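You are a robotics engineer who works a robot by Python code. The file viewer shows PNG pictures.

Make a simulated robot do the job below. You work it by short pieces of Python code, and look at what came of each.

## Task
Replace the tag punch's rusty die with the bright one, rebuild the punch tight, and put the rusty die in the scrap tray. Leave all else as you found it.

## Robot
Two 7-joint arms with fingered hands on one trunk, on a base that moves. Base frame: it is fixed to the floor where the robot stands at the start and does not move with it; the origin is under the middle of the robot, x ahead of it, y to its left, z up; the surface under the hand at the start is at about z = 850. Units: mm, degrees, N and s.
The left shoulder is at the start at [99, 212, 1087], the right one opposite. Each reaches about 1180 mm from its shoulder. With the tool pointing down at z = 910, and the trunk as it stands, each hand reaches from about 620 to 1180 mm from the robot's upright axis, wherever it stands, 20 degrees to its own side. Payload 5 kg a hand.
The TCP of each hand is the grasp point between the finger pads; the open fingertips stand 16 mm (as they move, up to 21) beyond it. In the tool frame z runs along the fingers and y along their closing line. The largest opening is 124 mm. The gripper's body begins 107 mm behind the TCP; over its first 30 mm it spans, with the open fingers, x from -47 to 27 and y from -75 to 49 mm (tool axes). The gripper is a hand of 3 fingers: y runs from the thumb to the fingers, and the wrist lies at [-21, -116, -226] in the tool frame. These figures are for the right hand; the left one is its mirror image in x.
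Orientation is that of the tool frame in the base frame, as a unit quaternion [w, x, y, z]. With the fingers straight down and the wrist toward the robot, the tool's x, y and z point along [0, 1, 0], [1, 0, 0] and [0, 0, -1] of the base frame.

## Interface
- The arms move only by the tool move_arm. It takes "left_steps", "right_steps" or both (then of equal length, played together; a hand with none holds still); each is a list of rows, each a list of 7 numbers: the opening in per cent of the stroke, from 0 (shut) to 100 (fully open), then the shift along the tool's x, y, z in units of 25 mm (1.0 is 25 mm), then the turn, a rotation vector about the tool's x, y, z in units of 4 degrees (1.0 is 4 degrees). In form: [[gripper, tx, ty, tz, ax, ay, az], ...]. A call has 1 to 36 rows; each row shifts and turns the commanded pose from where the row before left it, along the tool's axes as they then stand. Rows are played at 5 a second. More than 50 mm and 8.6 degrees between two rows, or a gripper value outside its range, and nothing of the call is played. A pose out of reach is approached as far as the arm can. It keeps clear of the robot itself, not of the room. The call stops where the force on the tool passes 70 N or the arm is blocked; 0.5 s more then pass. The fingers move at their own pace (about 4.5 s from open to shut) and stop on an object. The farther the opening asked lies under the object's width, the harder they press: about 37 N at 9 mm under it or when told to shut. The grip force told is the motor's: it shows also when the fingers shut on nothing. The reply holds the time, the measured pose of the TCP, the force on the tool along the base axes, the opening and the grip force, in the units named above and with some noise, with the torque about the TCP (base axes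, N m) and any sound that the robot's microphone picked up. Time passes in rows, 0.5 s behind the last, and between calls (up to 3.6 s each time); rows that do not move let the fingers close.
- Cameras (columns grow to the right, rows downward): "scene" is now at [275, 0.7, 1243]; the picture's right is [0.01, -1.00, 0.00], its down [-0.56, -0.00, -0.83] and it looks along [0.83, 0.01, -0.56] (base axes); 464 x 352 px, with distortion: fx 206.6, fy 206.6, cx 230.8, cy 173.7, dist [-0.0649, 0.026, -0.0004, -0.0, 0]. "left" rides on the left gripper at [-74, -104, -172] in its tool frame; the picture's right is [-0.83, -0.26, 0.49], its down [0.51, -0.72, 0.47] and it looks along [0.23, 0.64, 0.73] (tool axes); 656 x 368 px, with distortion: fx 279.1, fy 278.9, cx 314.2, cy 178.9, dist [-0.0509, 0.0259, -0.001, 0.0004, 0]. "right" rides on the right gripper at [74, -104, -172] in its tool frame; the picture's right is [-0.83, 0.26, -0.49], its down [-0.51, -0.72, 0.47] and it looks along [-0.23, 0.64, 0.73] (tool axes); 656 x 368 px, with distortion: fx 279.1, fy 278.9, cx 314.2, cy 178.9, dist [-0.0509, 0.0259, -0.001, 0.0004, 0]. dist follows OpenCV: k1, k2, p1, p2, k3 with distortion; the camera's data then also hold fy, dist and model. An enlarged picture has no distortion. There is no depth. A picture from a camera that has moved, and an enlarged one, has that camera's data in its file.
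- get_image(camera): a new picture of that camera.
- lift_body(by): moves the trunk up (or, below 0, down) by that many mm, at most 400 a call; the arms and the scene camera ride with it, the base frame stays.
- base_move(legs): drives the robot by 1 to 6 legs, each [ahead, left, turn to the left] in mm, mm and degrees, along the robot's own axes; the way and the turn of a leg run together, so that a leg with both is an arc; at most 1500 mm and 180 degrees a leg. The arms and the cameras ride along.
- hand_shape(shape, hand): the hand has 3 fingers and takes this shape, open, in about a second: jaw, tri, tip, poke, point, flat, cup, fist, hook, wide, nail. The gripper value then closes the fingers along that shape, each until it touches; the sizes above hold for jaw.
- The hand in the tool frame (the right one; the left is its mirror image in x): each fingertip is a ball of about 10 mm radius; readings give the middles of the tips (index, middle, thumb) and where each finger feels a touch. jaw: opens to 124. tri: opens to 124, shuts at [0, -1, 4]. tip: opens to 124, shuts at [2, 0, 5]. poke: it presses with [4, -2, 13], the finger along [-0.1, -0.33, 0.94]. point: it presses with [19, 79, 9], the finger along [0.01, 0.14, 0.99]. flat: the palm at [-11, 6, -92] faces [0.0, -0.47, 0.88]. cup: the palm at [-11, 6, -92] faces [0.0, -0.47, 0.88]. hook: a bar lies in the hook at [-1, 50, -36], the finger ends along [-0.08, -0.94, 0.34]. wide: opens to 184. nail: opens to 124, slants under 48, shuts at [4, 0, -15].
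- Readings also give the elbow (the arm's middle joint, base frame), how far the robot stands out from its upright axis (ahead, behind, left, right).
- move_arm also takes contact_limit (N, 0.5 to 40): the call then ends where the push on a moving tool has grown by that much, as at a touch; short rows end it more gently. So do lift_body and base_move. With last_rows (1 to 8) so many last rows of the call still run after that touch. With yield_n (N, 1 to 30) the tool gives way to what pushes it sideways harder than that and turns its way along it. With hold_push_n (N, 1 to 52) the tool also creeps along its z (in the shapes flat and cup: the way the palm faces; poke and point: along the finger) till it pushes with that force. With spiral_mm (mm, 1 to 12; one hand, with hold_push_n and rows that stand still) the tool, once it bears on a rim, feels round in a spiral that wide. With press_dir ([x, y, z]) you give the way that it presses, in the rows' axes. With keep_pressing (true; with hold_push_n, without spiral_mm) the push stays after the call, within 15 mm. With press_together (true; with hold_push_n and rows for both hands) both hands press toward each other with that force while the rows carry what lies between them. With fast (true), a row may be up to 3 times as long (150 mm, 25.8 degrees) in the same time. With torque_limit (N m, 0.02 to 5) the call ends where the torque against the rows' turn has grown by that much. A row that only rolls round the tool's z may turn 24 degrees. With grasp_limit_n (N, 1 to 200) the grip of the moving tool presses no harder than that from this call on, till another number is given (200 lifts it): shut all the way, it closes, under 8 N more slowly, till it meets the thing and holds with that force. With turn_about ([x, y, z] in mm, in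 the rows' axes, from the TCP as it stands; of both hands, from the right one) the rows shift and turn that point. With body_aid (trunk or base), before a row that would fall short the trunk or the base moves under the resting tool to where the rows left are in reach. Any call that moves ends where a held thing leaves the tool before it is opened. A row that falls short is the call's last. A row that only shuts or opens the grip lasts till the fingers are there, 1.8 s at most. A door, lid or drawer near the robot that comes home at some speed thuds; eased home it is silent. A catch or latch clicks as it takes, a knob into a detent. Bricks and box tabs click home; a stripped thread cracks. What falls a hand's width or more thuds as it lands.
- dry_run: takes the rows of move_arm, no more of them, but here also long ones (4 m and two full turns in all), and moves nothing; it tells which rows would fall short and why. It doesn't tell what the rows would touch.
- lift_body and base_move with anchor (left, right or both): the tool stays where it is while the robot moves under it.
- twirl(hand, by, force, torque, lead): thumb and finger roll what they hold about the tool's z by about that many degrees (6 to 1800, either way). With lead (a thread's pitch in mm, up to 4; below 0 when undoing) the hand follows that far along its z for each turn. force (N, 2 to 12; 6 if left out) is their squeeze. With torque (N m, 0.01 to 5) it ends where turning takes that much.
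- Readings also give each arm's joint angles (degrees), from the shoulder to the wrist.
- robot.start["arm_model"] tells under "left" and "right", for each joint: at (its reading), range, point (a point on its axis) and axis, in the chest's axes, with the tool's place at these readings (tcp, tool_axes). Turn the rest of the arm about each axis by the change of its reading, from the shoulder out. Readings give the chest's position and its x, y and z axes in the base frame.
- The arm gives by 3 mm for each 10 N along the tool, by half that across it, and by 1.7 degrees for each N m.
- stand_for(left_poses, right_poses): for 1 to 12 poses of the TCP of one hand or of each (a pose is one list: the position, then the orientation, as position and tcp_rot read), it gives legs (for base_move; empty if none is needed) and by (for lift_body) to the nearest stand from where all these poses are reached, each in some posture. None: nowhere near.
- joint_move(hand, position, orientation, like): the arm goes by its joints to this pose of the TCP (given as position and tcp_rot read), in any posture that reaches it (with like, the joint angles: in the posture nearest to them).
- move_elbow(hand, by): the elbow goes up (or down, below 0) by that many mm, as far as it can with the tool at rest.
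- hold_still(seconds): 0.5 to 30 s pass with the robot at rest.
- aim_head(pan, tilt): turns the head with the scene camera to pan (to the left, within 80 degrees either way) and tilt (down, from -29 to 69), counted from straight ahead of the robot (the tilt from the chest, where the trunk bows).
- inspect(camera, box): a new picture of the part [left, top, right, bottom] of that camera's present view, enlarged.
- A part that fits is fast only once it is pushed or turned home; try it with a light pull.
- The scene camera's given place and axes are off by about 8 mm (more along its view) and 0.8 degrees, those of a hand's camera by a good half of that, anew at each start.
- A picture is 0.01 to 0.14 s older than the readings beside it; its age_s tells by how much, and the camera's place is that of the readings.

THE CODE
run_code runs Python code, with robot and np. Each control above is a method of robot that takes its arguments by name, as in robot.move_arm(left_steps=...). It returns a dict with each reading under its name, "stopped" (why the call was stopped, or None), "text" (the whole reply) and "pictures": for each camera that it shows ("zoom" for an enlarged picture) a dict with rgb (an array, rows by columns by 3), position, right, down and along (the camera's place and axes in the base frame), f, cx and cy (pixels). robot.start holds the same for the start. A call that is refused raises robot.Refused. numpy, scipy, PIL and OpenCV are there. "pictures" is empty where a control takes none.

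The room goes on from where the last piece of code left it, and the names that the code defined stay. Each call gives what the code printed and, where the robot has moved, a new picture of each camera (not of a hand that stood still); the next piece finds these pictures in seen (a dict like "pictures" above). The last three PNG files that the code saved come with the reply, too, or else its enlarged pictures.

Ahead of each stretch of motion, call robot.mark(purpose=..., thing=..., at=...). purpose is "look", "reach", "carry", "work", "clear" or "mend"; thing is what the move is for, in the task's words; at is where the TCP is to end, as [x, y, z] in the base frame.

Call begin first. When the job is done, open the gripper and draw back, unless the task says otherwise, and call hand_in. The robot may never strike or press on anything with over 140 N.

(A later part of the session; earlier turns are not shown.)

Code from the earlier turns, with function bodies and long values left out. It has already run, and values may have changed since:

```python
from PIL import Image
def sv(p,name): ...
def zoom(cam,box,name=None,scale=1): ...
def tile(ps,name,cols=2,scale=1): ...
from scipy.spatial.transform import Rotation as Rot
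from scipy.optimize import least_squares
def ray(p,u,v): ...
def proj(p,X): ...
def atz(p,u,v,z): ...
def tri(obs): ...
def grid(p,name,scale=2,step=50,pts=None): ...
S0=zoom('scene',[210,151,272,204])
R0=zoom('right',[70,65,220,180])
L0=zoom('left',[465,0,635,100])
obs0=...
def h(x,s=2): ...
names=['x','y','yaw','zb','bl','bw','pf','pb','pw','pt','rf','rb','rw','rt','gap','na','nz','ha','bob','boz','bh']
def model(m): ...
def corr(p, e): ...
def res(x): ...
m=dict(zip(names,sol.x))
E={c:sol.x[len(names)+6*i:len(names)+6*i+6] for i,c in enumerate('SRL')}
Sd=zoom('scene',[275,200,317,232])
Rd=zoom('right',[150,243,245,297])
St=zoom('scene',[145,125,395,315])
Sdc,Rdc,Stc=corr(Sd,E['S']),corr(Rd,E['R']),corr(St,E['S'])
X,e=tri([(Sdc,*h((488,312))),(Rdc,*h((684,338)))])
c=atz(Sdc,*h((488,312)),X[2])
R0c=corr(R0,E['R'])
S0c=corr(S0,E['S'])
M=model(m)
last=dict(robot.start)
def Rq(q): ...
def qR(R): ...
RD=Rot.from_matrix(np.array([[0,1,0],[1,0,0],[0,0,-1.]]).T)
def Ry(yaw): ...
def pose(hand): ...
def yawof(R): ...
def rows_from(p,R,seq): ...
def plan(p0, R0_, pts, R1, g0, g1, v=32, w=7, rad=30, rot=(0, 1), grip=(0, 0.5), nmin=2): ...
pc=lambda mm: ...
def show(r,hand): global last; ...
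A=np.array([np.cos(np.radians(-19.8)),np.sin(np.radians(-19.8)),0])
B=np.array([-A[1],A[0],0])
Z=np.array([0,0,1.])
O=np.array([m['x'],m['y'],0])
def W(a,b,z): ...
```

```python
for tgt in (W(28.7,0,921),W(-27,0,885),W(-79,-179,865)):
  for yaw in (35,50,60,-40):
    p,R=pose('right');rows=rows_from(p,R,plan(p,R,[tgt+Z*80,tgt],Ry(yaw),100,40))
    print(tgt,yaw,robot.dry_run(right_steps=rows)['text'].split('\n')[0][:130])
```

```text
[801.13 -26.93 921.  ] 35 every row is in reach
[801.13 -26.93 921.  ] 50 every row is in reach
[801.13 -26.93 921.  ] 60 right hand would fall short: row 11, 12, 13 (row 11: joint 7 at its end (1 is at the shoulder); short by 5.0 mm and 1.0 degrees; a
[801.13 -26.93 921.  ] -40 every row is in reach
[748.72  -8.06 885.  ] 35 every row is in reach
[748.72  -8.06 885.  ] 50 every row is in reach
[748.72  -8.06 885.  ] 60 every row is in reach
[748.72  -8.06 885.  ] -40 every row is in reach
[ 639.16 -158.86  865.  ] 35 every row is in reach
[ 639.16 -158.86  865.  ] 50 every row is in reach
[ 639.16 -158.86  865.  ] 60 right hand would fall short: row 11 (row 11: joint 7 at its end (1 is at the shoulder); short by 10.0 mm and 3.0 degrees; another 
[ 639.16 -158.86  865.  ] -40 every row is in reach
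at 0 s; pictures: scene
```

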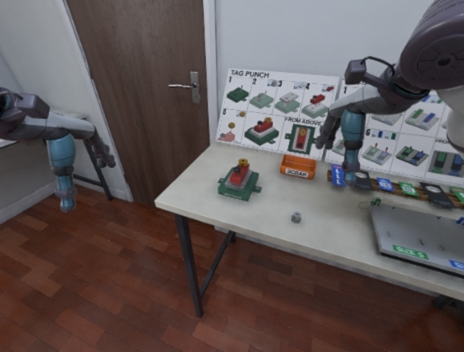

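```python
cmd={}
def go(hand,pts,R1,g1,start=None,kw={},**k):
    p,R=start if start else cmd.get(hand) or pose(hand)
    if R1 is None: R1=R
    seq=plan(p,R,pts,R1,gnow[hand],g1,**k);rows=rows_from(p,R,seq)
    r=robot.move_arm(**{hand+'_steps':rows},**kw);show(r,hand);gnow[hand]=g1
    cmd[hand]=None if r['stopped'] else (seq[-1][0],seq[-1][1])
    return r
gnow={'left':100,'right':100}
tgt=W(28.7,0,965)
robot.mark(purpose='reach',thing='brass nut of the tag punch',at=list(W(28.7,0,921)))
r=robot.hand_shape(shape='tip',hand='right');show(r,'right')
r=go('right',[tgt+Z*30,tgt],Ry(35),pc(46),rad=60)
print(r['text'])
```

```text
right t 0.9 stop: None | pos [ 658.7 -218.8 1013. ] yaw 0.0 z-axis [0. 0.] F [0.1, -0.1, -0.3] T [0.0, -0.01, -0.01] open 119.2 grip 0.1 tips [[0.0, 67.5, 3.5], [-13.2, -4.0, -51.3], [0.1, -71.9, 1.9]]
right t 3.7 stop: None | pos [800.4 -26.8 963.6] yaw 35.2 z-axis [0.2 0. ] F [-0.7, -0.7, 0.1] T [0.03, 0.0, 0.0] open 45.0 grip 0.1 tips [[0.9, 31.6, 5.0], [-12.9, -5.1, -57.2], [0.1, -34.7, 3.6]]
    {"right joints allow a turn about the tool's z of": [330.0, -10.0]}
clock: 3.7
left_position: [604.6, 297.6, 982.7]
left_tcp_rot: [0.0, 0.707, 0.707, 0.0]
left_force: [0.1, -1.1, 0.6]
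left_ft_torque: [0.0, 0.01, -0.03]
left_opening: 123.3
left_grasp_force: 0.2
left_shape: jaw
left_fingertips: [[-9.2, 71.1, 3.8], [16.2, 71.1, 5.2], [0.0, -72.7, 2.6]]
left_joint angles: [79.6, 53.5, -12.5, 134.6, 60.0, -111.8, 44.9]
left_elbow: [324.8, 591.3, 902.6]
right_position: [800.4, -26.8, 963.6]
right_tcp_rot: [0.001, 0.46, 0.888, 0.001]
right_force: [-0.7, -0.7, 0.1]
right_ft_torque: [0.03, 0.0, 0.0]
right_opening: 45.0
right_grasp_force: 0.1
right_shape: tip
right_fingertips: [[0.9, 31.6, 5.0], [-12.9, -5.1, -57.2], [0.1, -34.7, 3.6]]
right_joint angles: [107.8, 31.4, -52.2, 101.9, -117.3, 86.1, -156.7]
right_elbow: [507.2, -436.5, 974.7]
right joints allow a turn about the tool's z of: [330.0, -10.0]
trunk travel left (down, up): [-276.0, 288.0]
robot x, y, heading: [0.9, -1.2, -0.2]
stands out: [860.0, 297.0, 688.0, 530.0]
chest position: [83.5, 0.9, 1098.6]
chest axes: [[0.8078, 0.0001, -0.5895], [0.0, 1.0, 0.0002], [0.5895, -0.0002, 0.8078]]
head pan, tilt: [0.4, 33.8]
at 4 s; pictures: scene, right
```

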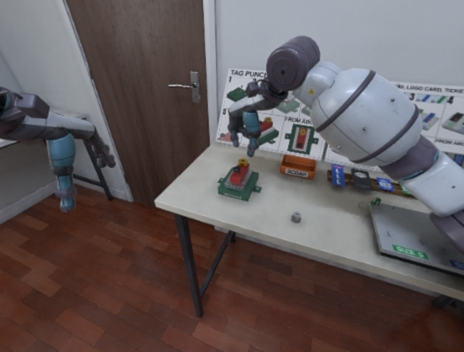

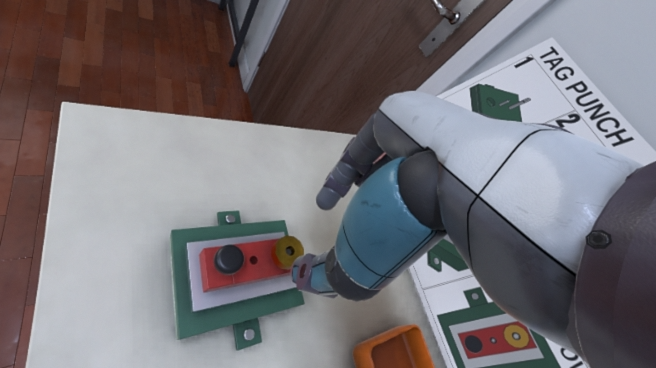

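```python
R1=zoom('right',[160,185,345,355]);S1=zoom('scene',[205,120,285,205])
st1=robot.get_image(camera='right');print(st1.keys())
grid(R1,'a.png');grid(S1,'b.png',3)
print(R1['position'],S1['position'],S1['along'])
```

```text
dict_keys(['stopped', 'text', 'taken', 'pictures'])
[ 673.2  -26.6 1135.6] [ 274.8    0.4 1242.8] [ 0.83  0.01 -0.56]
at 4 s; pictures: a.png, b.png
```

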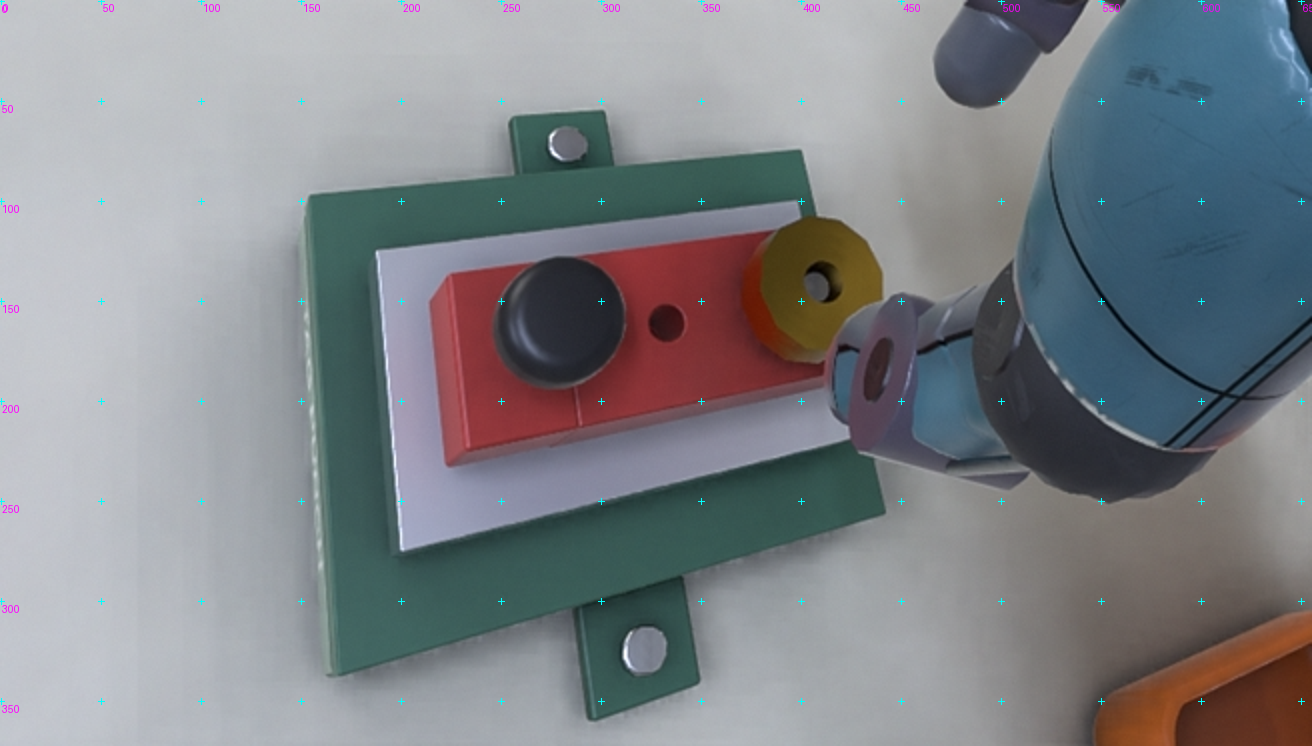

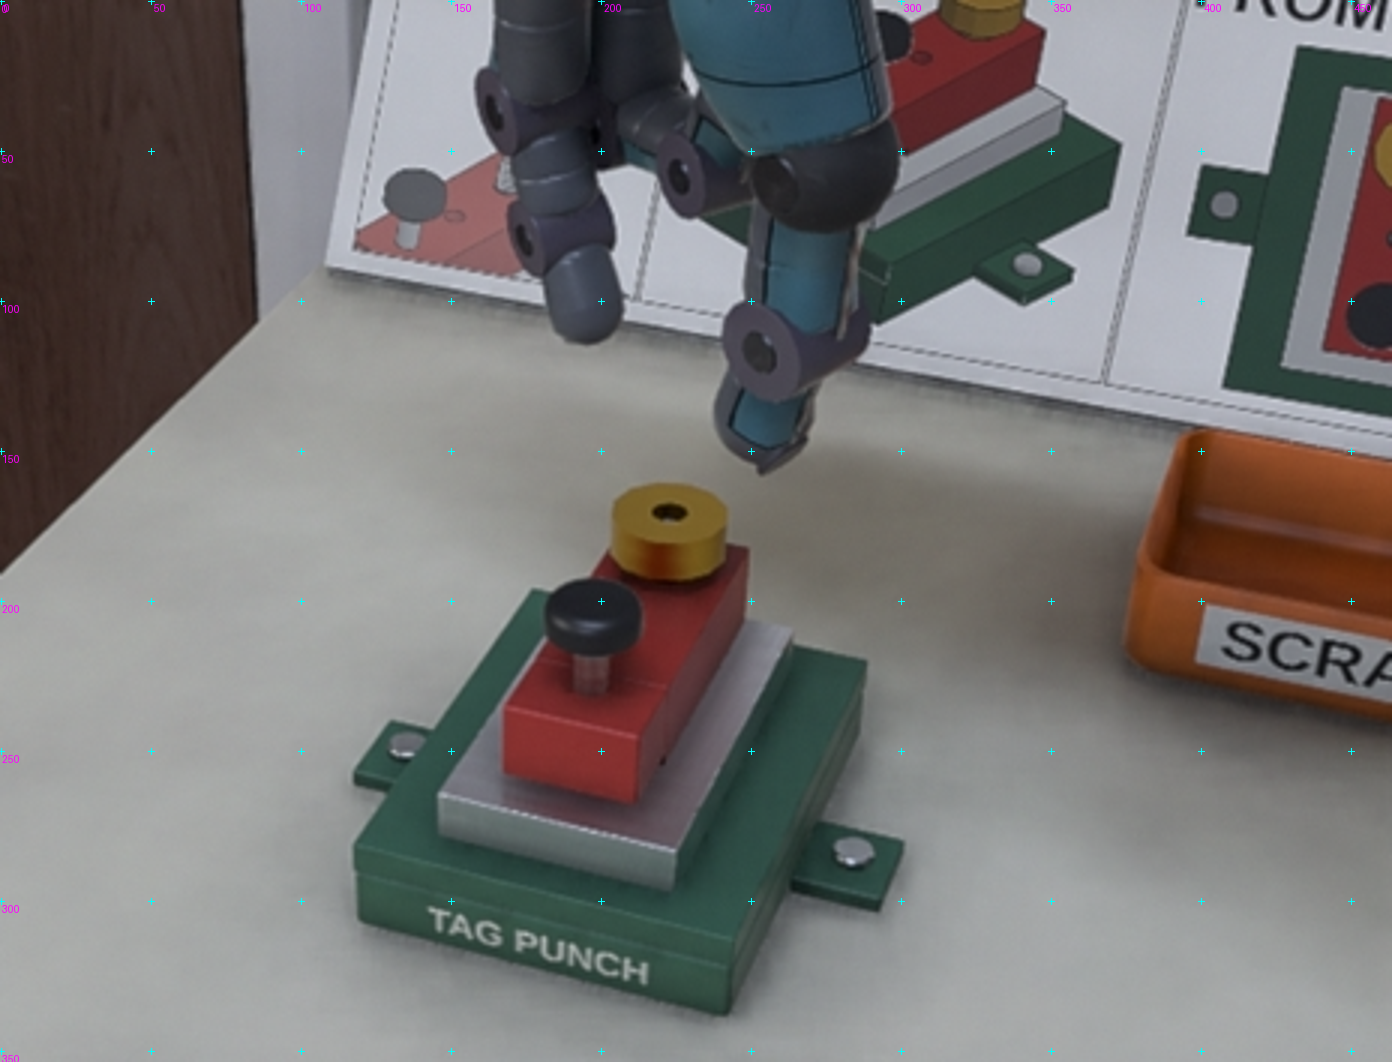

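```python
views=[('S',S0,{k:h(v) for k,v in obs0['S'].items()}),('R',R0,{k:h(v) for k,v in obs0['R'].items()}),('L',L0,{k:h(v) for k,v in obs0['L'].items()}),
('R',R1,{k:h(v) for k,v in dict(bFL=(310,195),bFR=(335,675),bBR=(886,513),bBL=(801,150),pFL=(377,251),pFR=(401,551),pBL=(798,200),rFL=(450,273),rFR=(469,450),sFL=(430,302),sFR=(447,466),nut=(823,282),hole=(667,323),boR=(646,650),boL=(568,143)).items()})]
def tipW(hand,i=0):
    p,R=pose(hand);return p+R.apply(last[hand+'_fingertips'][i])
known=[('R',R1,tipW('right'),h((979,63))),('S',S1,tipW('right'),h((586,308),3))]
free={'die':([639,-159,865],[('S',Sd,h((488,312))),('R',Rd,h((684,338)))])}
def BA():
    global m,E,FP,M
    n=len(names);nv=len(views);fk=list(free)
    def res(x):
        mm=dict(zip(names,x));M=model(mm);r=[]
        Ec={c:x[n+6*i:n+6*i+6] for i,c in enumerate('SRL')}
        for c,e in Ec.items():
            s=1 if c=='S' else .55
            r+=list(e[:3]/(np.array([4.5,4.5,7])*s))+list(e[3:]/(.5*s))
        for j,(c,p,ob) in enumerate(views):
            d=x[n+18+6*j:n+24+6*j];q=corr(p,Ec[c]+d);r+=list(d[:3]/.3)+list(d[3:]/.06)
            for k,uv in ob.items(): r+=list((proj(q,M[k])-uv)/0.7)
        for c,p,X,uv in known:
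            q=corr(p,Ec[c]);r+=list((proj(q,X)-uv)/(p['f']/np.linalg.norm(X-p['position'])*1.0))
        for i,k in enumerate(fk):
            X=x[n+18+6*nv+3*i:][:3]
            for c,p,uv in free[k][1]: r+=list((proj(corr(p,Ec[c]),X)-uv)/(p['f']*0.0015))
        return np.array(r)
    sol=least_squares(res,np.r_[[m[k] for k in names],np.zeros(18+6*nv),np.ravel([free[k][0] for k in fk])])
    sd=np.sqrt(np.diag(np.linalg.inv(sol.jac.T@sol.jac)))
    m=dict(zip(names,sol.x));E={c:sol.x[n+6*i:n+6*i+6] for i,c in enumerate('SRL')};M=model(m)
    FP={k:sol.x[n+18+6*nv+3*i:][:3] for i,k in enumerate(fk)}
    print(' '.join('%s=%.1f(%.1f)'%(k,v,s) for (k,v),s in zip(m.items(),sd)));print(E,'rms',np.sqrt(np.mean(sol.fun**2)));print(sol.x[n+18:n+18+6*nv].reshape(-1,6));print(FP,'nut',M['nut'])
    for c,p,X,uv in known: print(c,(proj(corr(p,E[c]),X)-uv)/(p['f']/np.linalg.norm(X-p['position'])))
k0=known;known=[];BA();known=k0;BA()
```

```text
x=767.8(2.8) y=-17.6(1.6) yaw=-19.9(0.2) zb=872.8(3.4) bl=58.0(0.5) bw=45.1(0.4) pf=-47.9(0.4) pb=46.3(0.4) pw=28.2(0.2) pt=12.1(0.2) rf=-39.5(0.4) rb=44.6(0.4) rw=15.8(0.1) rt=21.7(0.2) gap=3.5(0.2) na=28.5(0.4) nz=49.4(0.5) ha=0.5(0.3) bob=57.8(0.5) boz=-14.1(0.2) bh=22.9(0.3)
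{'S': array([-0.73,  8.84, -0.13, -0.67, -0.28, -0.75]), 'R': array([ 2.14,  1.81, -7.12, -0.25, -0.38,  0.2 ]), 'L': array([ 1.06,  1.47, -3.55,  0.14,  0.03, -0.22])} rms 1.0087964686363886
[[-0.01  0.04  0.   -0.01 -0.01 -0.01]
 [-0.11 -0.03 -0.07 -0.   -0.02  0.04]
 [ 0.02  0.02 -0.02  0.01  0.   -0.01]
 [ 0.15  0.07  0.03 -0.01  0.   -0.03]]
{'die': array([ 634.22, -159.19,  867.62])} nut [794.66 -27.34 922.2 ]
x=765.7(1.9) y=-18.0(0.7) yaw=-20.0(0.1) zb=872.4(2.2) bl=57.7(0.3) bw=44.9(0.2) pf=-47.7(0.3) pb=46.1(0.3) pw=28.0(0.2) pt=12.0(0.2) rf=-39.3(0.3) rb=44.4(0.3) rw=15.7(0.1) rt=21.6(0.2) gap=3.5(0.2) na=28.4(0.4) nz=49.2(0.4) ha=0.5(0.3) bob=57.5(0.3) boz=-14.1(0.2) bh=22.8(0.3)
{'S': array([-1.14, 10.21,  1.3 , -0.69, -0.18, -0.66]), 'R': array([ 0.25,  3.19, -6.82, -0.34, -0.34,  0.28]), 'L': array([ 2.66,  1.86, -2.71,  0.18,  0.1 , -0.11])} rms 1.0072734120945137
[[-0.04  0.05 -0.   -0.01 -0.02 -0.01]
 [-0.08 -0.04 -0.02  0.   -0.01  0.04]
 [ 0.04  0.03 -0.02  0.01  0.   -0.01]
 [ 0.14  0.04 -0.02 -0.01  0.   -0.02]]
{'die': array([ 632.21, -158.55,  867.54])} nut [792.36 -27.76 921.54]
R [-0.76  0.45]
S [ 0.52 -0.01]
at 4 s; pictures: none, as the robot has not moved
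```

```python
def setframe():
    global A,B,O
    A=np.array([np.cos(np.radians(m['yaw'])),np.sin(np.radians(m['yaw'])),0]);B=np.array([-A[1],A[0],0]);O=np.array([m['x'],m['y'],0])
setframe()
tgt=np.array([793.9,-27.8,923])
robot.mark(purpose='reach',thing='brass nut of the tag punch',at=list(tgt))
r=go('right',[tgt+Z*20,tgt],None,pc(46),kw=dict(contact_limit=5),v=10)
R2=zoom('right',[180,165,400,345]);S2=zoom('scene',[210,140,280,200])
grid(R2,'a.png');grid(S2,'b.png',3)
```

```text
right t 5.9 stop: None | pos [792.9 -26.9 924.5] yaw 35.1 z-axis [ 0.2 -0.2] F [-0.5, -0.6, 0.3] T [-0.01, 0.02, -0.01] open 45.0 grip 0.1 tips [[0.9, 31.6, 5.0], [-12.9, -5.1, -57.2], [0.1, -34.7, 3.6]]
    {"right joints allow a turn about the tool's z of": [340.0, -10.0], 'the right forearm leant on something, up to 20 N': ''}
at 6 s; pictures: scene, right, a.png, b.png
```

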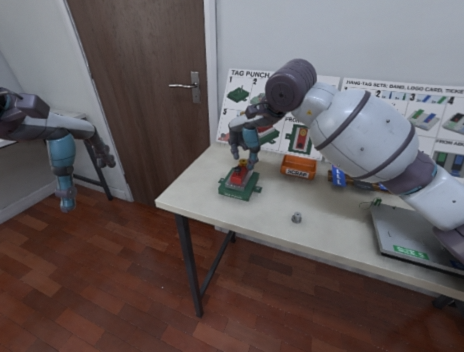

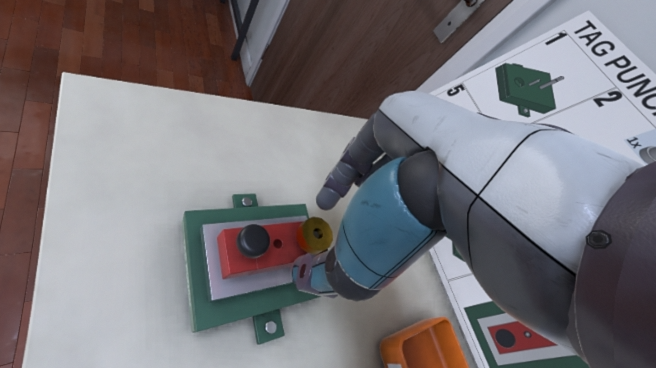

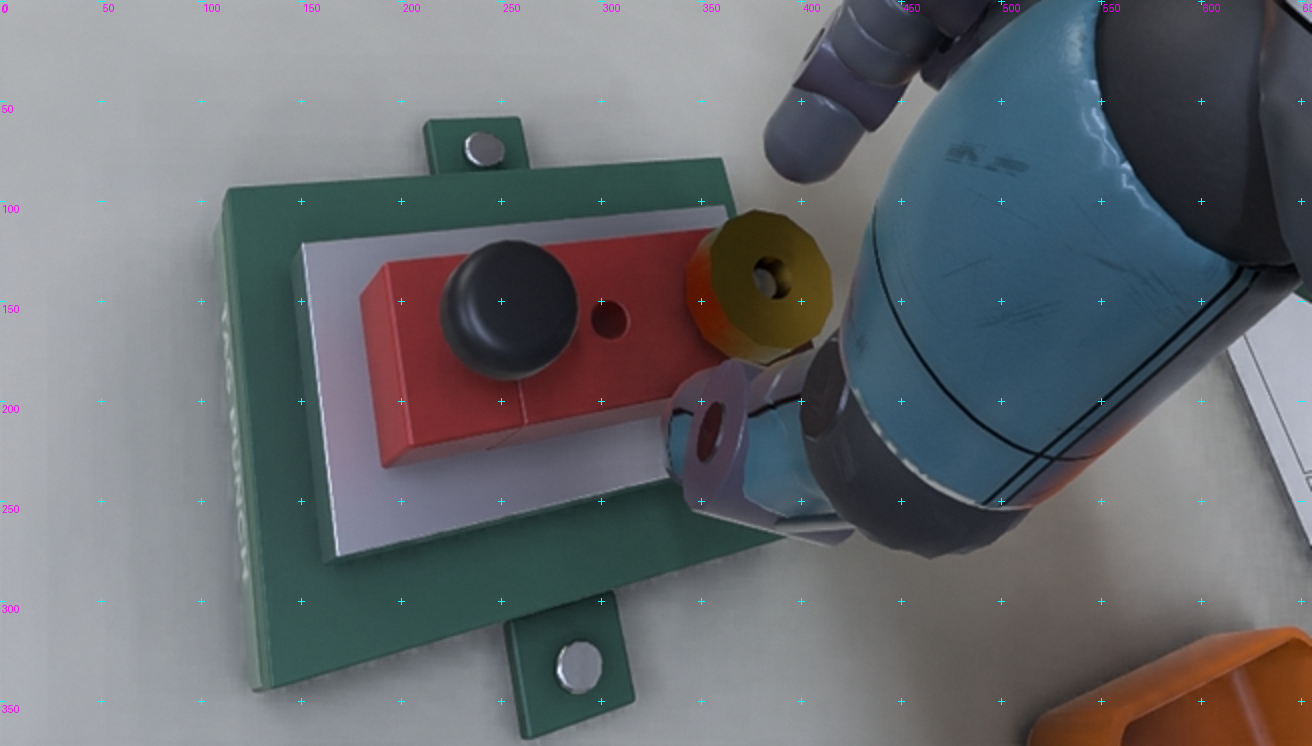

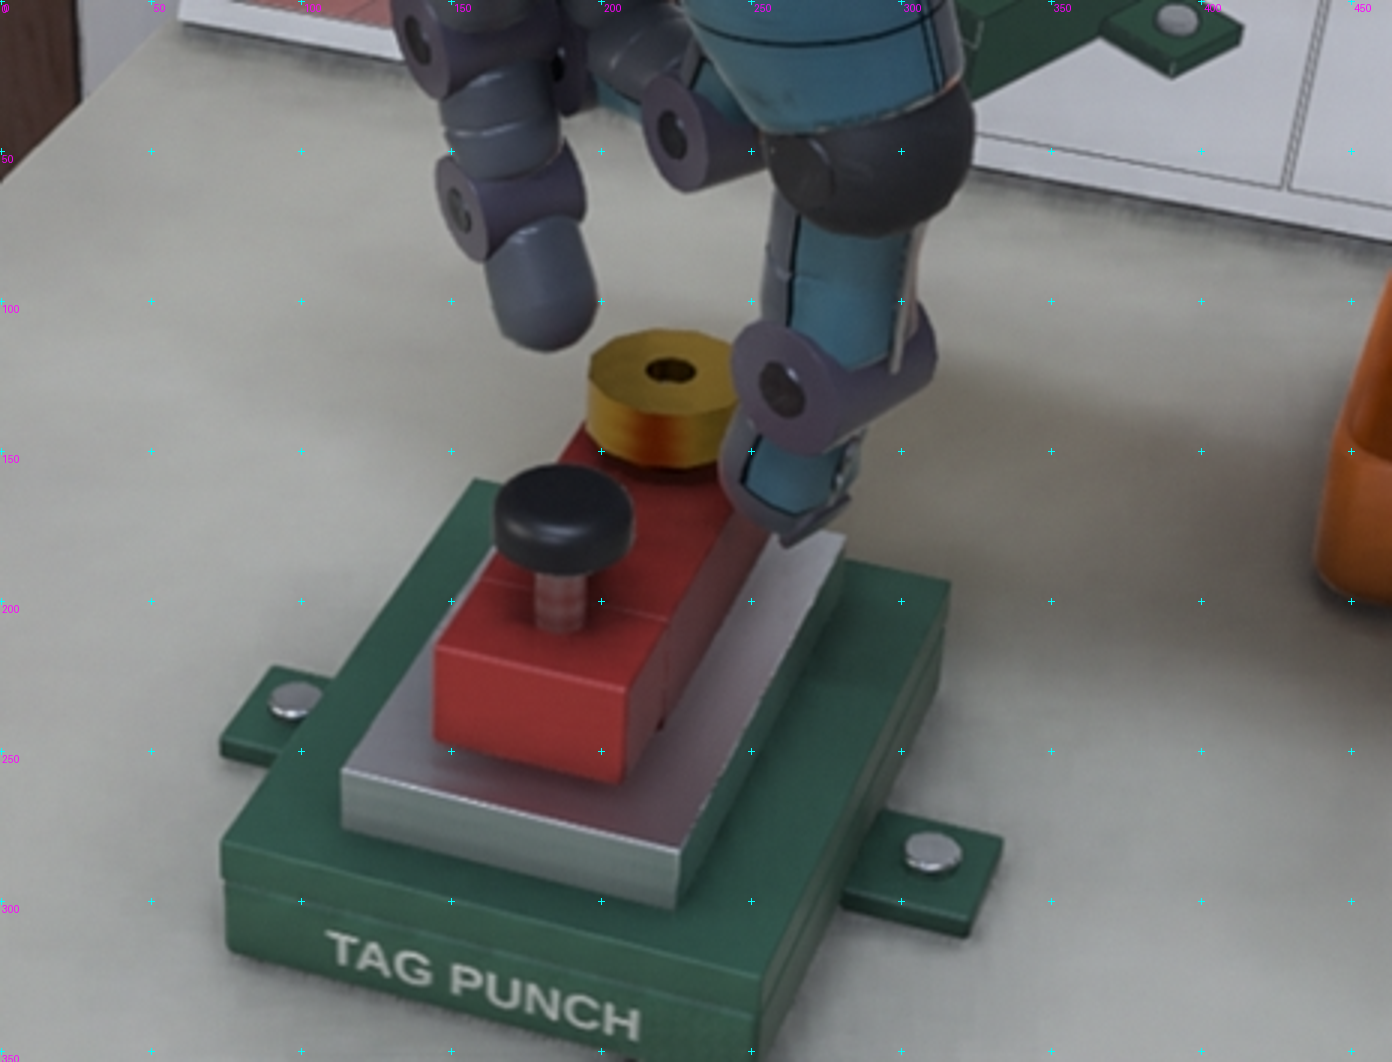

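```python
print(r['text'])
p=zoom('scene',[344,170,464,300],'a.png',2)
Image.fromarray(robot.start['pictures']['scene']['rgb']).crop((320,170,464,300)).resize((864,780),Image.BICUBIC).save('b.png')
Image.fromarray(seen['scene']['rgb']).crop((320,170,464,300)).resize((864,780),Image.BICUBIC).save('c.png')
```

```text
clock: 5.9
left_position: [604.9, 299.8, 983.1]
left_tcp_rot: [0.001, 0.707, 0.707, -0.001]
left_force: [0.1, 0.6, 0.1]
left_ft_torque: [0.03, 0.01, 0.03]
left_opening: 123.3
left_grasp_force: 0.1
left_shape: jaw
left_fingertips: [[-9.2, 71.1, 3.8], [16.2, 71.1, 5.2], [0.0, -72.7, 2.6]]
left_joint angles: [79.6, 53.5, -12.5, 134.6, 59.9, -111.7, 44.9]
left_elbow: [325.4, 589.7, 899.3]
right_position: [792.9, -26.9, 924.5]
right_tcp_rot: [0.002, 0.461, 0.887, -0.001]
right_force: [-0.5, -0.6, 0.3]
right_ft_torque: [-0.01, 0.02, -0.01]
right_opening: 45.0
right_grasp_force: 0.1
right_shape: tip
right_fingertips: [[0.9, 31.6, 5.0], [-12.9, -5.1, -57.2], [0.1, -34.7, 3.6]]
right_joint angles: [104.8, 32.7, -53.5, 104.0, -119.3, 83.7, -155.9]
right_elbow: [494.5, -444.3, 954.6]
right joints allow a turn about the tool's z of: [340.0, -10.0]
the right forearm leant on something, up to 20 N
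trunk travel left (down, up): [-276.0, 288.0]
robot x, y, heading: [1.1, -1.2, -0.2]
stands out: [853.0, 297.0, 689.0, 538.0]
chest position: [82.6, -0.2, 1098.1]
chest axes: [[0.8078, -0.0002, -0.5894], [-0.0006, 1.0, -0.0011], [0.5894, 0.0012, 0.8078]]
head pan, tilt: [0.4, 33.8]
at 6 s; pictures: a.png, b.png, c.png
```

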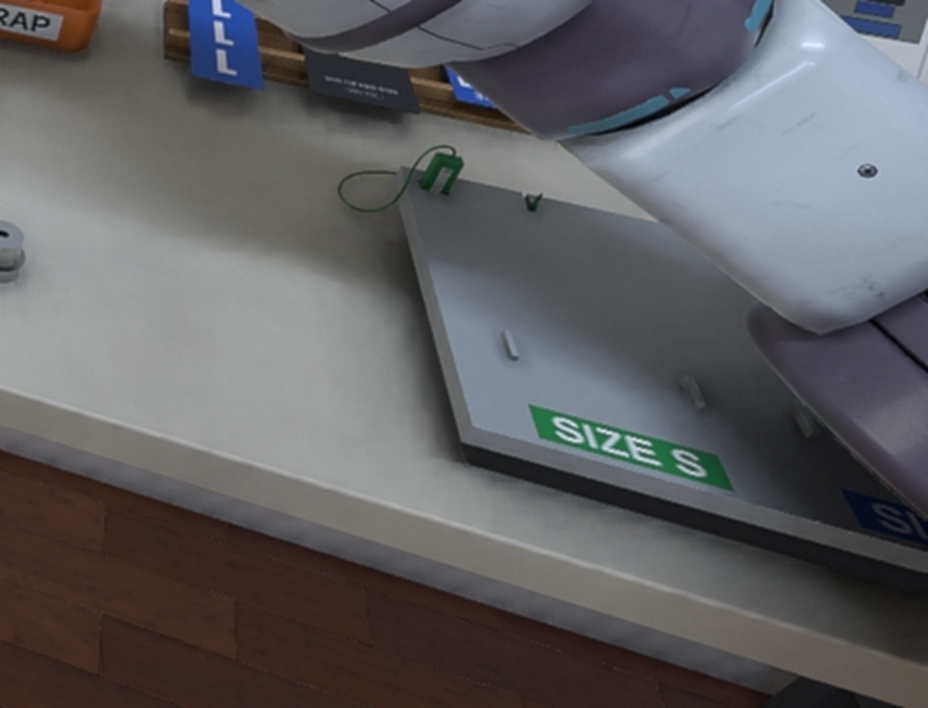

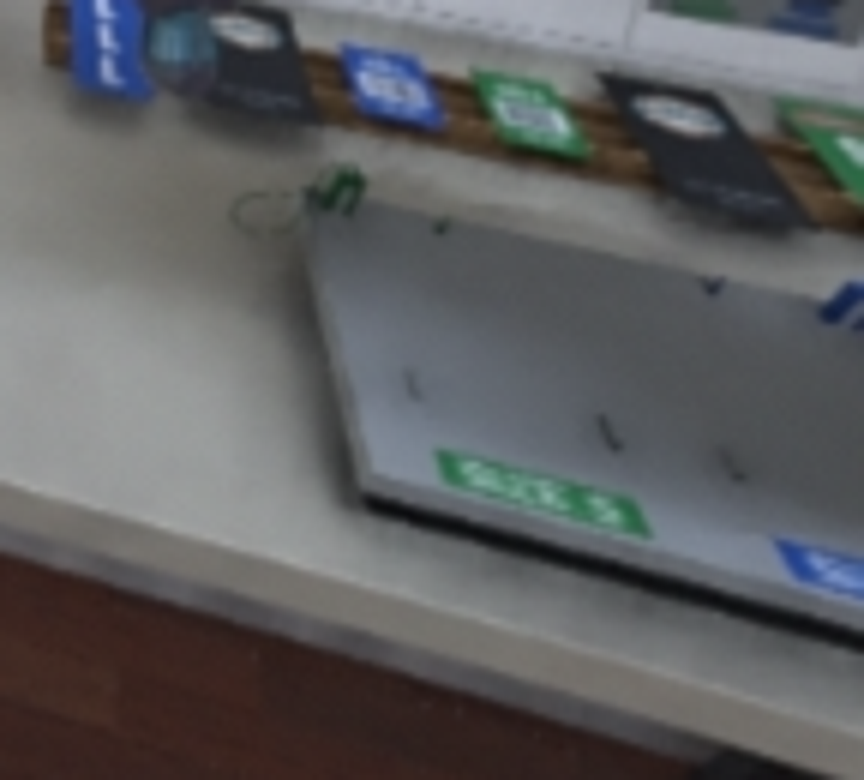

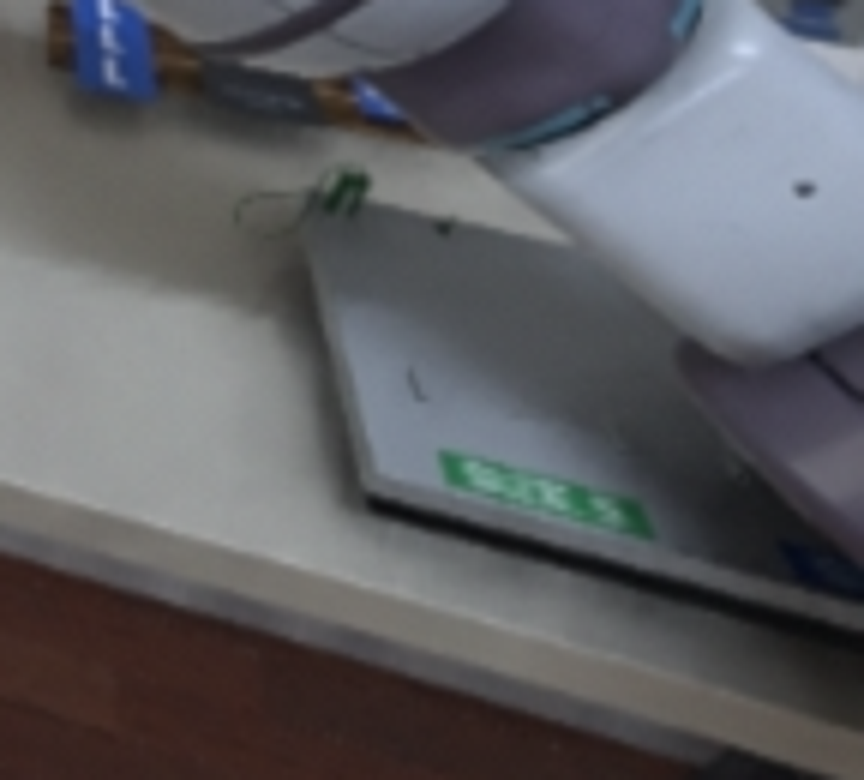

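```python
AM=robot.start['arm_model']
def fk(hand,q,chest=None):
    a=AM[hand];Rr=np.eye(3);t=np.zeros(3);pts=[]
    for i in range(7):
        pt=np.array(a['point'][i]);ax=np.array(a['axis'][i]);ax=ax/np.linalg.norm(ax)
        pts.append(Rr@pt+t)
        Ri=Rot.from_rotvec(ax*np.radians(q[i]-a['at'][i])).as_matrix()
        t=Rr@(pt-Ri@pt)+t;Rr=Rr@Ri
    C=np.array(last['chest axes']).T;c=np.array(last['chest position'])
    return C@(Rr@np.array(a['tcp'])+t)+c,Rot.from_matrix(C@Rr@np.array(a['tool_axes']).T),[C@x+c for x in pts]
p,R,pts=fk('right',last['right_joint angles']);print(p,yawof(R),pts[3])
def ik(hand,P,R,ez,q0=None):
    q0=np.array(q0 if q0 is not None else last[hand+'_joint angles'])
    def f(q):
        p,S,pts=fk(hand,q);return np.r_[p-P,np.degrees((S*R.inv()).as_rotvec())*5,(pts[3][2]-ez)*.3]
    s=least_squares(f,q0);return s.x.round(0),fk(hand,s.x)[2][3].round(0),round(s.cost,2)
for nm,P in (('nut',[793,-28,922]),('die',[632,-158,866]),('tray',[860,-218,885]),('park',[660,-220,980])):
    for yaw in (35,0):
        for ez in (960,1020,1080):print(nm,yaw,ez,*ik('right',np.array(P),Ry(yaw),ez))
for nm,P in (('head',W(0,0,885)),('set',W(0,135,865))):
    for ez in (880,940,1000):print(nm,ez,*ik('left',np.array(P),Ry(-110),ez))
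```

```text
[794.13 -27.52 924.08] 35.109207080649206 [ 496.34 -446.    954.68]
nut 35 960 [ 106.   33.  -55.  104. -119.   83. -155.] [ 495. -451.  960.] 0.0
nut 35 1020 [ 115.   37.  -67.  104. -113.   75. -151.] [ 493. -477. 1020.] 0.0
nut 35 1080 [ 124.   40.  -80.  104. -108.   67. -148.] [ 490. -490. 1080.] 0.0
nut 0 960 [ 107.   29.  -58.  107. -136.  100. -120.] [ 514. -416.  960.] 0.0
nut 0 1020 [ 115.   33.  -69.  107. -130.   93. -114.] [ 515. -441. 1020.] 0.0
nut 0 1080 [ 124.   35.  -80.  107. -124.   87. -109.] [ 512. -455. 1080.] 0.0
die 35 960 [  93.   59.  -51.  131. -114.   75. -151.] [ 338. -608.  960.] 0.0
die 35 1020 [ 107.   63.  -67.  131. -112.   68. -147.] [ 336. -624. 1020.] 0.0
die 35 1080 [ 124.   65.  -87.  131. -111.   60. -144.] [ 335. -629. 1080.] 0.0
die 0 960 [  98.   54.  -58.  135. -131.   96. -112.] [ 380. -580.  960.] 0.0
die 0 1020 [ 110.   57.  -72.  135. -128.   90. -106.] [ 380. -595. 1020.] 0.0
die 0 1080 [ 124.   58.  -87.  135. -126.   83. -102.] [ 380. -601. 1080.] 0.0
tray 35 960 [ 102.   46.  -51.   93. -109.   74. -177.] [ 431. -534.  960.] 0.0
tray 35 1020 [ 112.   50.  -67.   93. -102.   66. -174.] [ 426. -556. 1020.] 0.0
tray 35 1080 [ 124.   52.  -85.   93.  -95.   57. -173.] [ 423. -566. 1080.] 0.0
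tray 0 960 [ 102.   44.  -54.  100. -131.   85. -136.] [ 440. -524.  960.] 0.0
tray 0 1020 [ 113.   48.  -69.  100. -125.   78. -130.] [ 437. -546. 1020.] 0.0
tray 0 1080 [ 124.   50.  -85.  100. -120.   71. -126.] [ 434. -555. 1080.] 0.0
park 35 960 [  94.   56.  -33.  123. -103.   89. -161.] [ 354. -598.  960.] 0.0
park 35 1020 [ 105.   63.  -48.  123.  -99.   80. -159.] [ 334. -625. 1020.] 0.0
park 35 1080 [ 121.   67.  -67.  123.  -96.   71. -158.] [ 317. -639. 1080.] 0.0
park 0 960 [  97.   52.  -37.  129. -122.  106. -125.] [ 386. -575.  960.] 0.0
park 0 1020 [ 107.   58.  -51.  129. -117.   98. -121.] [ 368. -603. 1020.] 0.0
park 0 1080 [ 121.   62.  -67.  129. -114.   90. -117.] [ 351. -620. 1080.] 0.0
head 880 [  97.   14.  -36.   83.   84. -106.  -53.] [521. 308. 880.] 0.0
head 940 [105.  22. -52.  83.  96. -94. -53.] [529. 365. 940.] 0.0
head 1000 [113.  27. -66.  83. 107. -85. -55.] [ 533.  397. 1000.] 0.0
set 880 [  96.   19.  -29.   75.   82. -112.  -66.] [508. 352. 880.] 0.0
set 940 [ 103.   28.  -48.   75.   97. -100.  -66.] [508. 414. 940.] 0.0
set 1000 [112.  33. -65.  75. 109. -90. -68.] [ 508.  447. 1000.] 0.0
at 6 s; pictures: none, as the robot has not moved
```

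```python
robot.mark(purpose='mend',thing='right forearm off the neighbouring jig',at=list(tgt))
r=robot.move_elbow(hand='right',by=120);show(r,'right');print(r['right_elbow'],r['right_joint angles'],r['chest position'])
R2=zoom('right',[180,165,400,345]);S2=zoom('scene',[210,140,280,200])
grid(corr(R2,E['R']),'a.png',pts=list(M.values())+[tipW('right'),tipW('right',2)]);grid(corr(S2,E['S']),'b.png',3,pts=list(M.values())+[tipW('right'),tipW('right',2)])
```

```text
right t 7.3 stop: None | pos [794.2 -27.3 922.6] yaw 35.1 z-axis [-0.1 -0.1] F [0.3, 0.3, 0.0] T [0.01, 0.0, 0.03] open 45.0 grip 0.1 tips [[0.9, 31.6, 5.0], [-12.9, -5.1, -57.2], [0.1, -34.7, 3.6]]
    {'the right forearm leant on something, up to 23 N': ''}
[493.9, -488.4, 1065.1] [121.8, 39.2, -76.9, 104.0, -109.2, 68.7, -148.9] [82.6, -0.1, 1099.4]
at 7 s; pictures: scene, a.png, b.png
```

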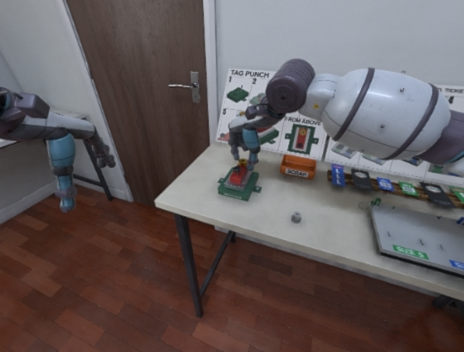

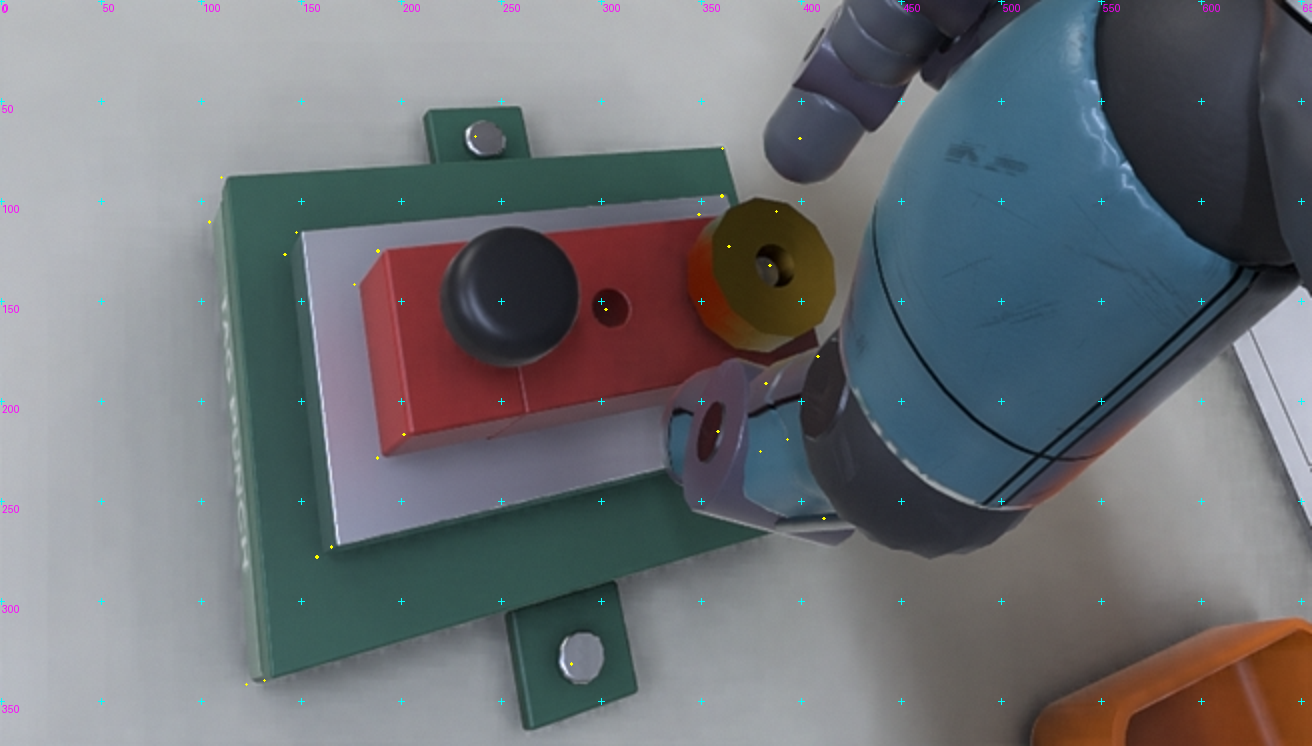

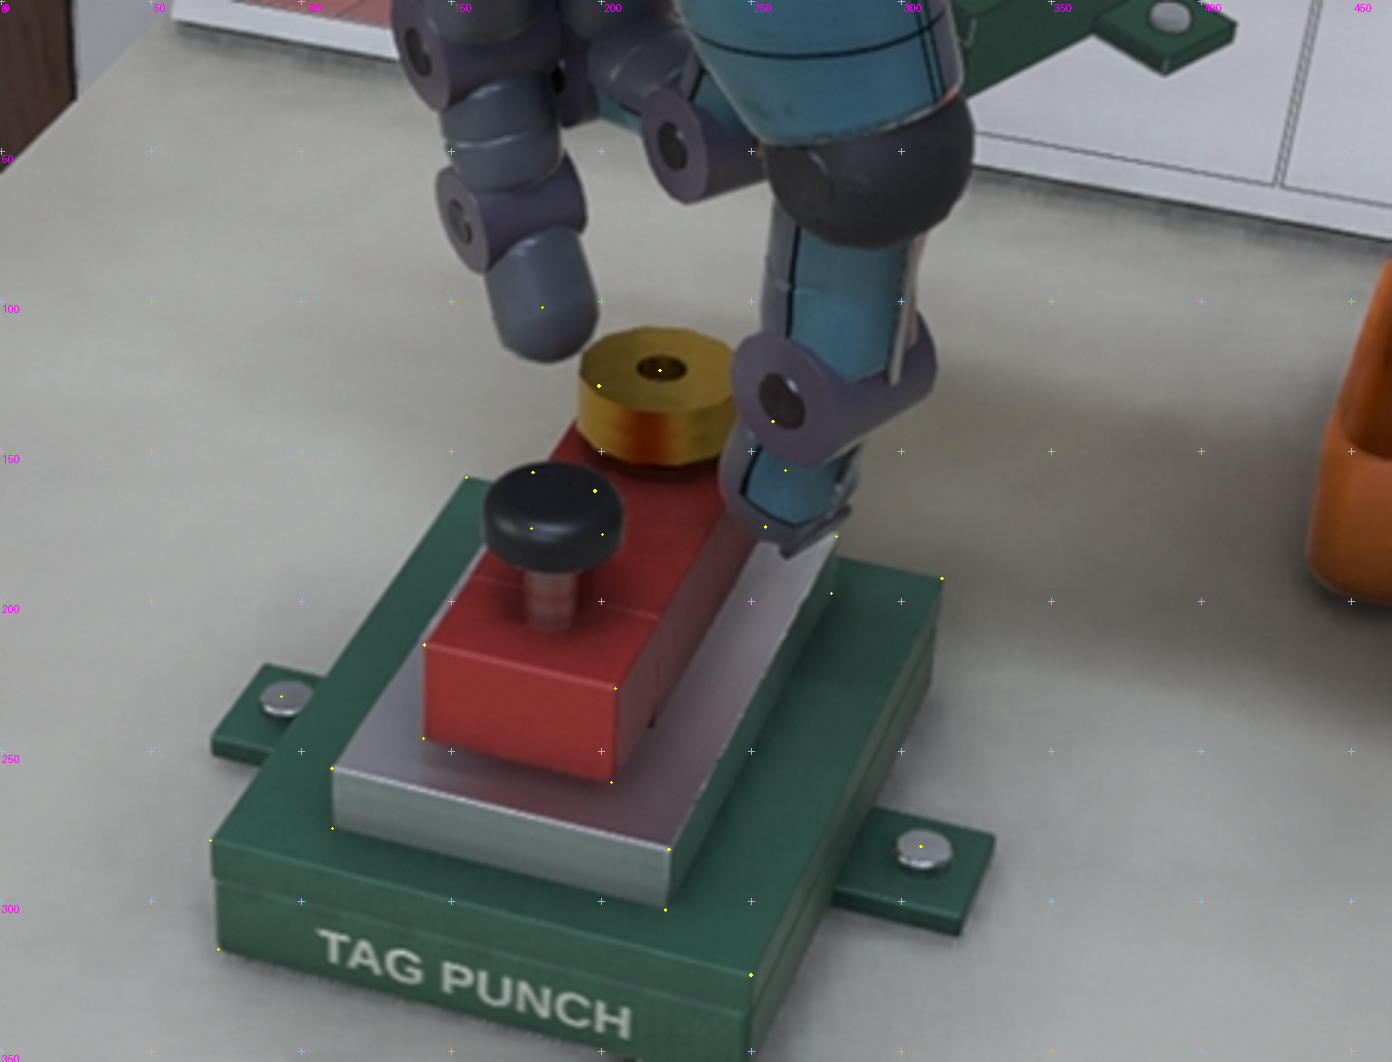

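```python
names.append('boa');m['boa']=0.
_model=model
def model(m):
    M=_model(m);a=np.array([np.cos(np.radians(m['yaw'])),np.sin(np.radians(m['yaw'])),0])
    for k in('boL','boR'): M[k]=M[k]+a*m['boa']
    return M
views.append(('R',R2,{k:h(v) for k,v in dict(bFL=(228,177),bFR=(270,677),bBL=(724,148),pFL=(302,232),pFR=(338,545),pBL=(726,195),rFL=(385,250),rFR=(412,433),sFL=(361,285),sFR=(384,456),nut=(775,265),hole=(611,308),boR=(583,657),boL=(486,138)).items()}))
known+=[('S',S2,tipW('right'),h((546,311),3))]
BA();setframe()
p,R=pose('right');print(R.inv().apply(M['nut']-p))
```

```text
x=765.7(1.7) y=-17.6(0.6) yaw=-20.1(0.1) zb=872.5(1.9) bl=57.5(0.3) bw=44.9(0.2) pf=-47.2(0.2) pb=46.6(0.3) pw=28.0(0.1) pt=11.8(0.2) rf=-38.8(0.2) rb=44.9(0.3) rw=15.7(0.1) rt=21.7(0.2) gap=3.5(0.2) na=28.9(0.3) nz=49.0(0.4) ha=1.0(0.2) bob=57.6(0.3) boz=-15.7(0.2) bh=22.7(0.3) boa=2.3(0.2)
{'S': array([-2.61,  8.86,  1.84, -0.79, -0.06, -0.63]), 'R': array([-0.1 ,  2.46, -6.97, -0.43, -0.29,  0.32]), 'L': array([ 3.59,  0.86, -3.29,  0.1 , -0.12, -0.06])} rms 0.6698757445808408
[[-0.05  0.05  0.01 -0.02 -0.02 -0.01]
 [-0.   -0.08 -0.1   0.01 -0.01  0.04]
 [ 0.05  0.01 -0.02  0.   -0.01 -0.  ]
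 [ 0.35  0.06  0.3   0.01  0.06 -0.05]
 [-0.28 -0.   -0.24 -0.03 -0.05  0.02]]
{'die': array([ 632.27, -158.14,  867.92])} nut [792.83 -27.58 921.52]
R [-0.61  0.78]
S [0.72 0.16]
S [-0.47 -0.38]
[ 0.56 -1.28  1.08]
at 7 s; pictures: none, as the robot has not moved
```

```python
robot.mark(purpose='work',thing='brass nut: unscrew',at=[794,-27.5,935])
r=robot.twirl(hand='right',by=-360,force=10,lead=-1.5);show(r,'right');cmd['right']=None
R3=zoom('right',[260,185,370,290]);S3=zoom('scene',[210,140,280,200])
grid(corr(R3,E['R']),'a.png',pts=list(M.values()));grid(corr(S3,E['S']),'b.png',3,pts=[M['nut']+Z*k for k in (0,2,4,6)])
```

```text
right t 29.3 stop: the arm has no room for the strokes | pos [795.8 -33.4 921.5] yaw 24.1 z-axis [-0.4 -0. ] F [1.3, -2.1, 0.5] T [-0.01, -0.02, -0.05] open 18.2 grip 3.9 tips [[3.2, 18.0, 5.6], [-12.5, -4.5, -69.0], [-0.5, -24.1, 4.0]]
    {'right_touch': [[4.1, 11.2, 6.7], None, [4.3, -15.1, 3.2]], 'fingers rolled': -14.0, 'strokes': 3}
at 29 s; pictures: scene, right, a.png, b.png
```

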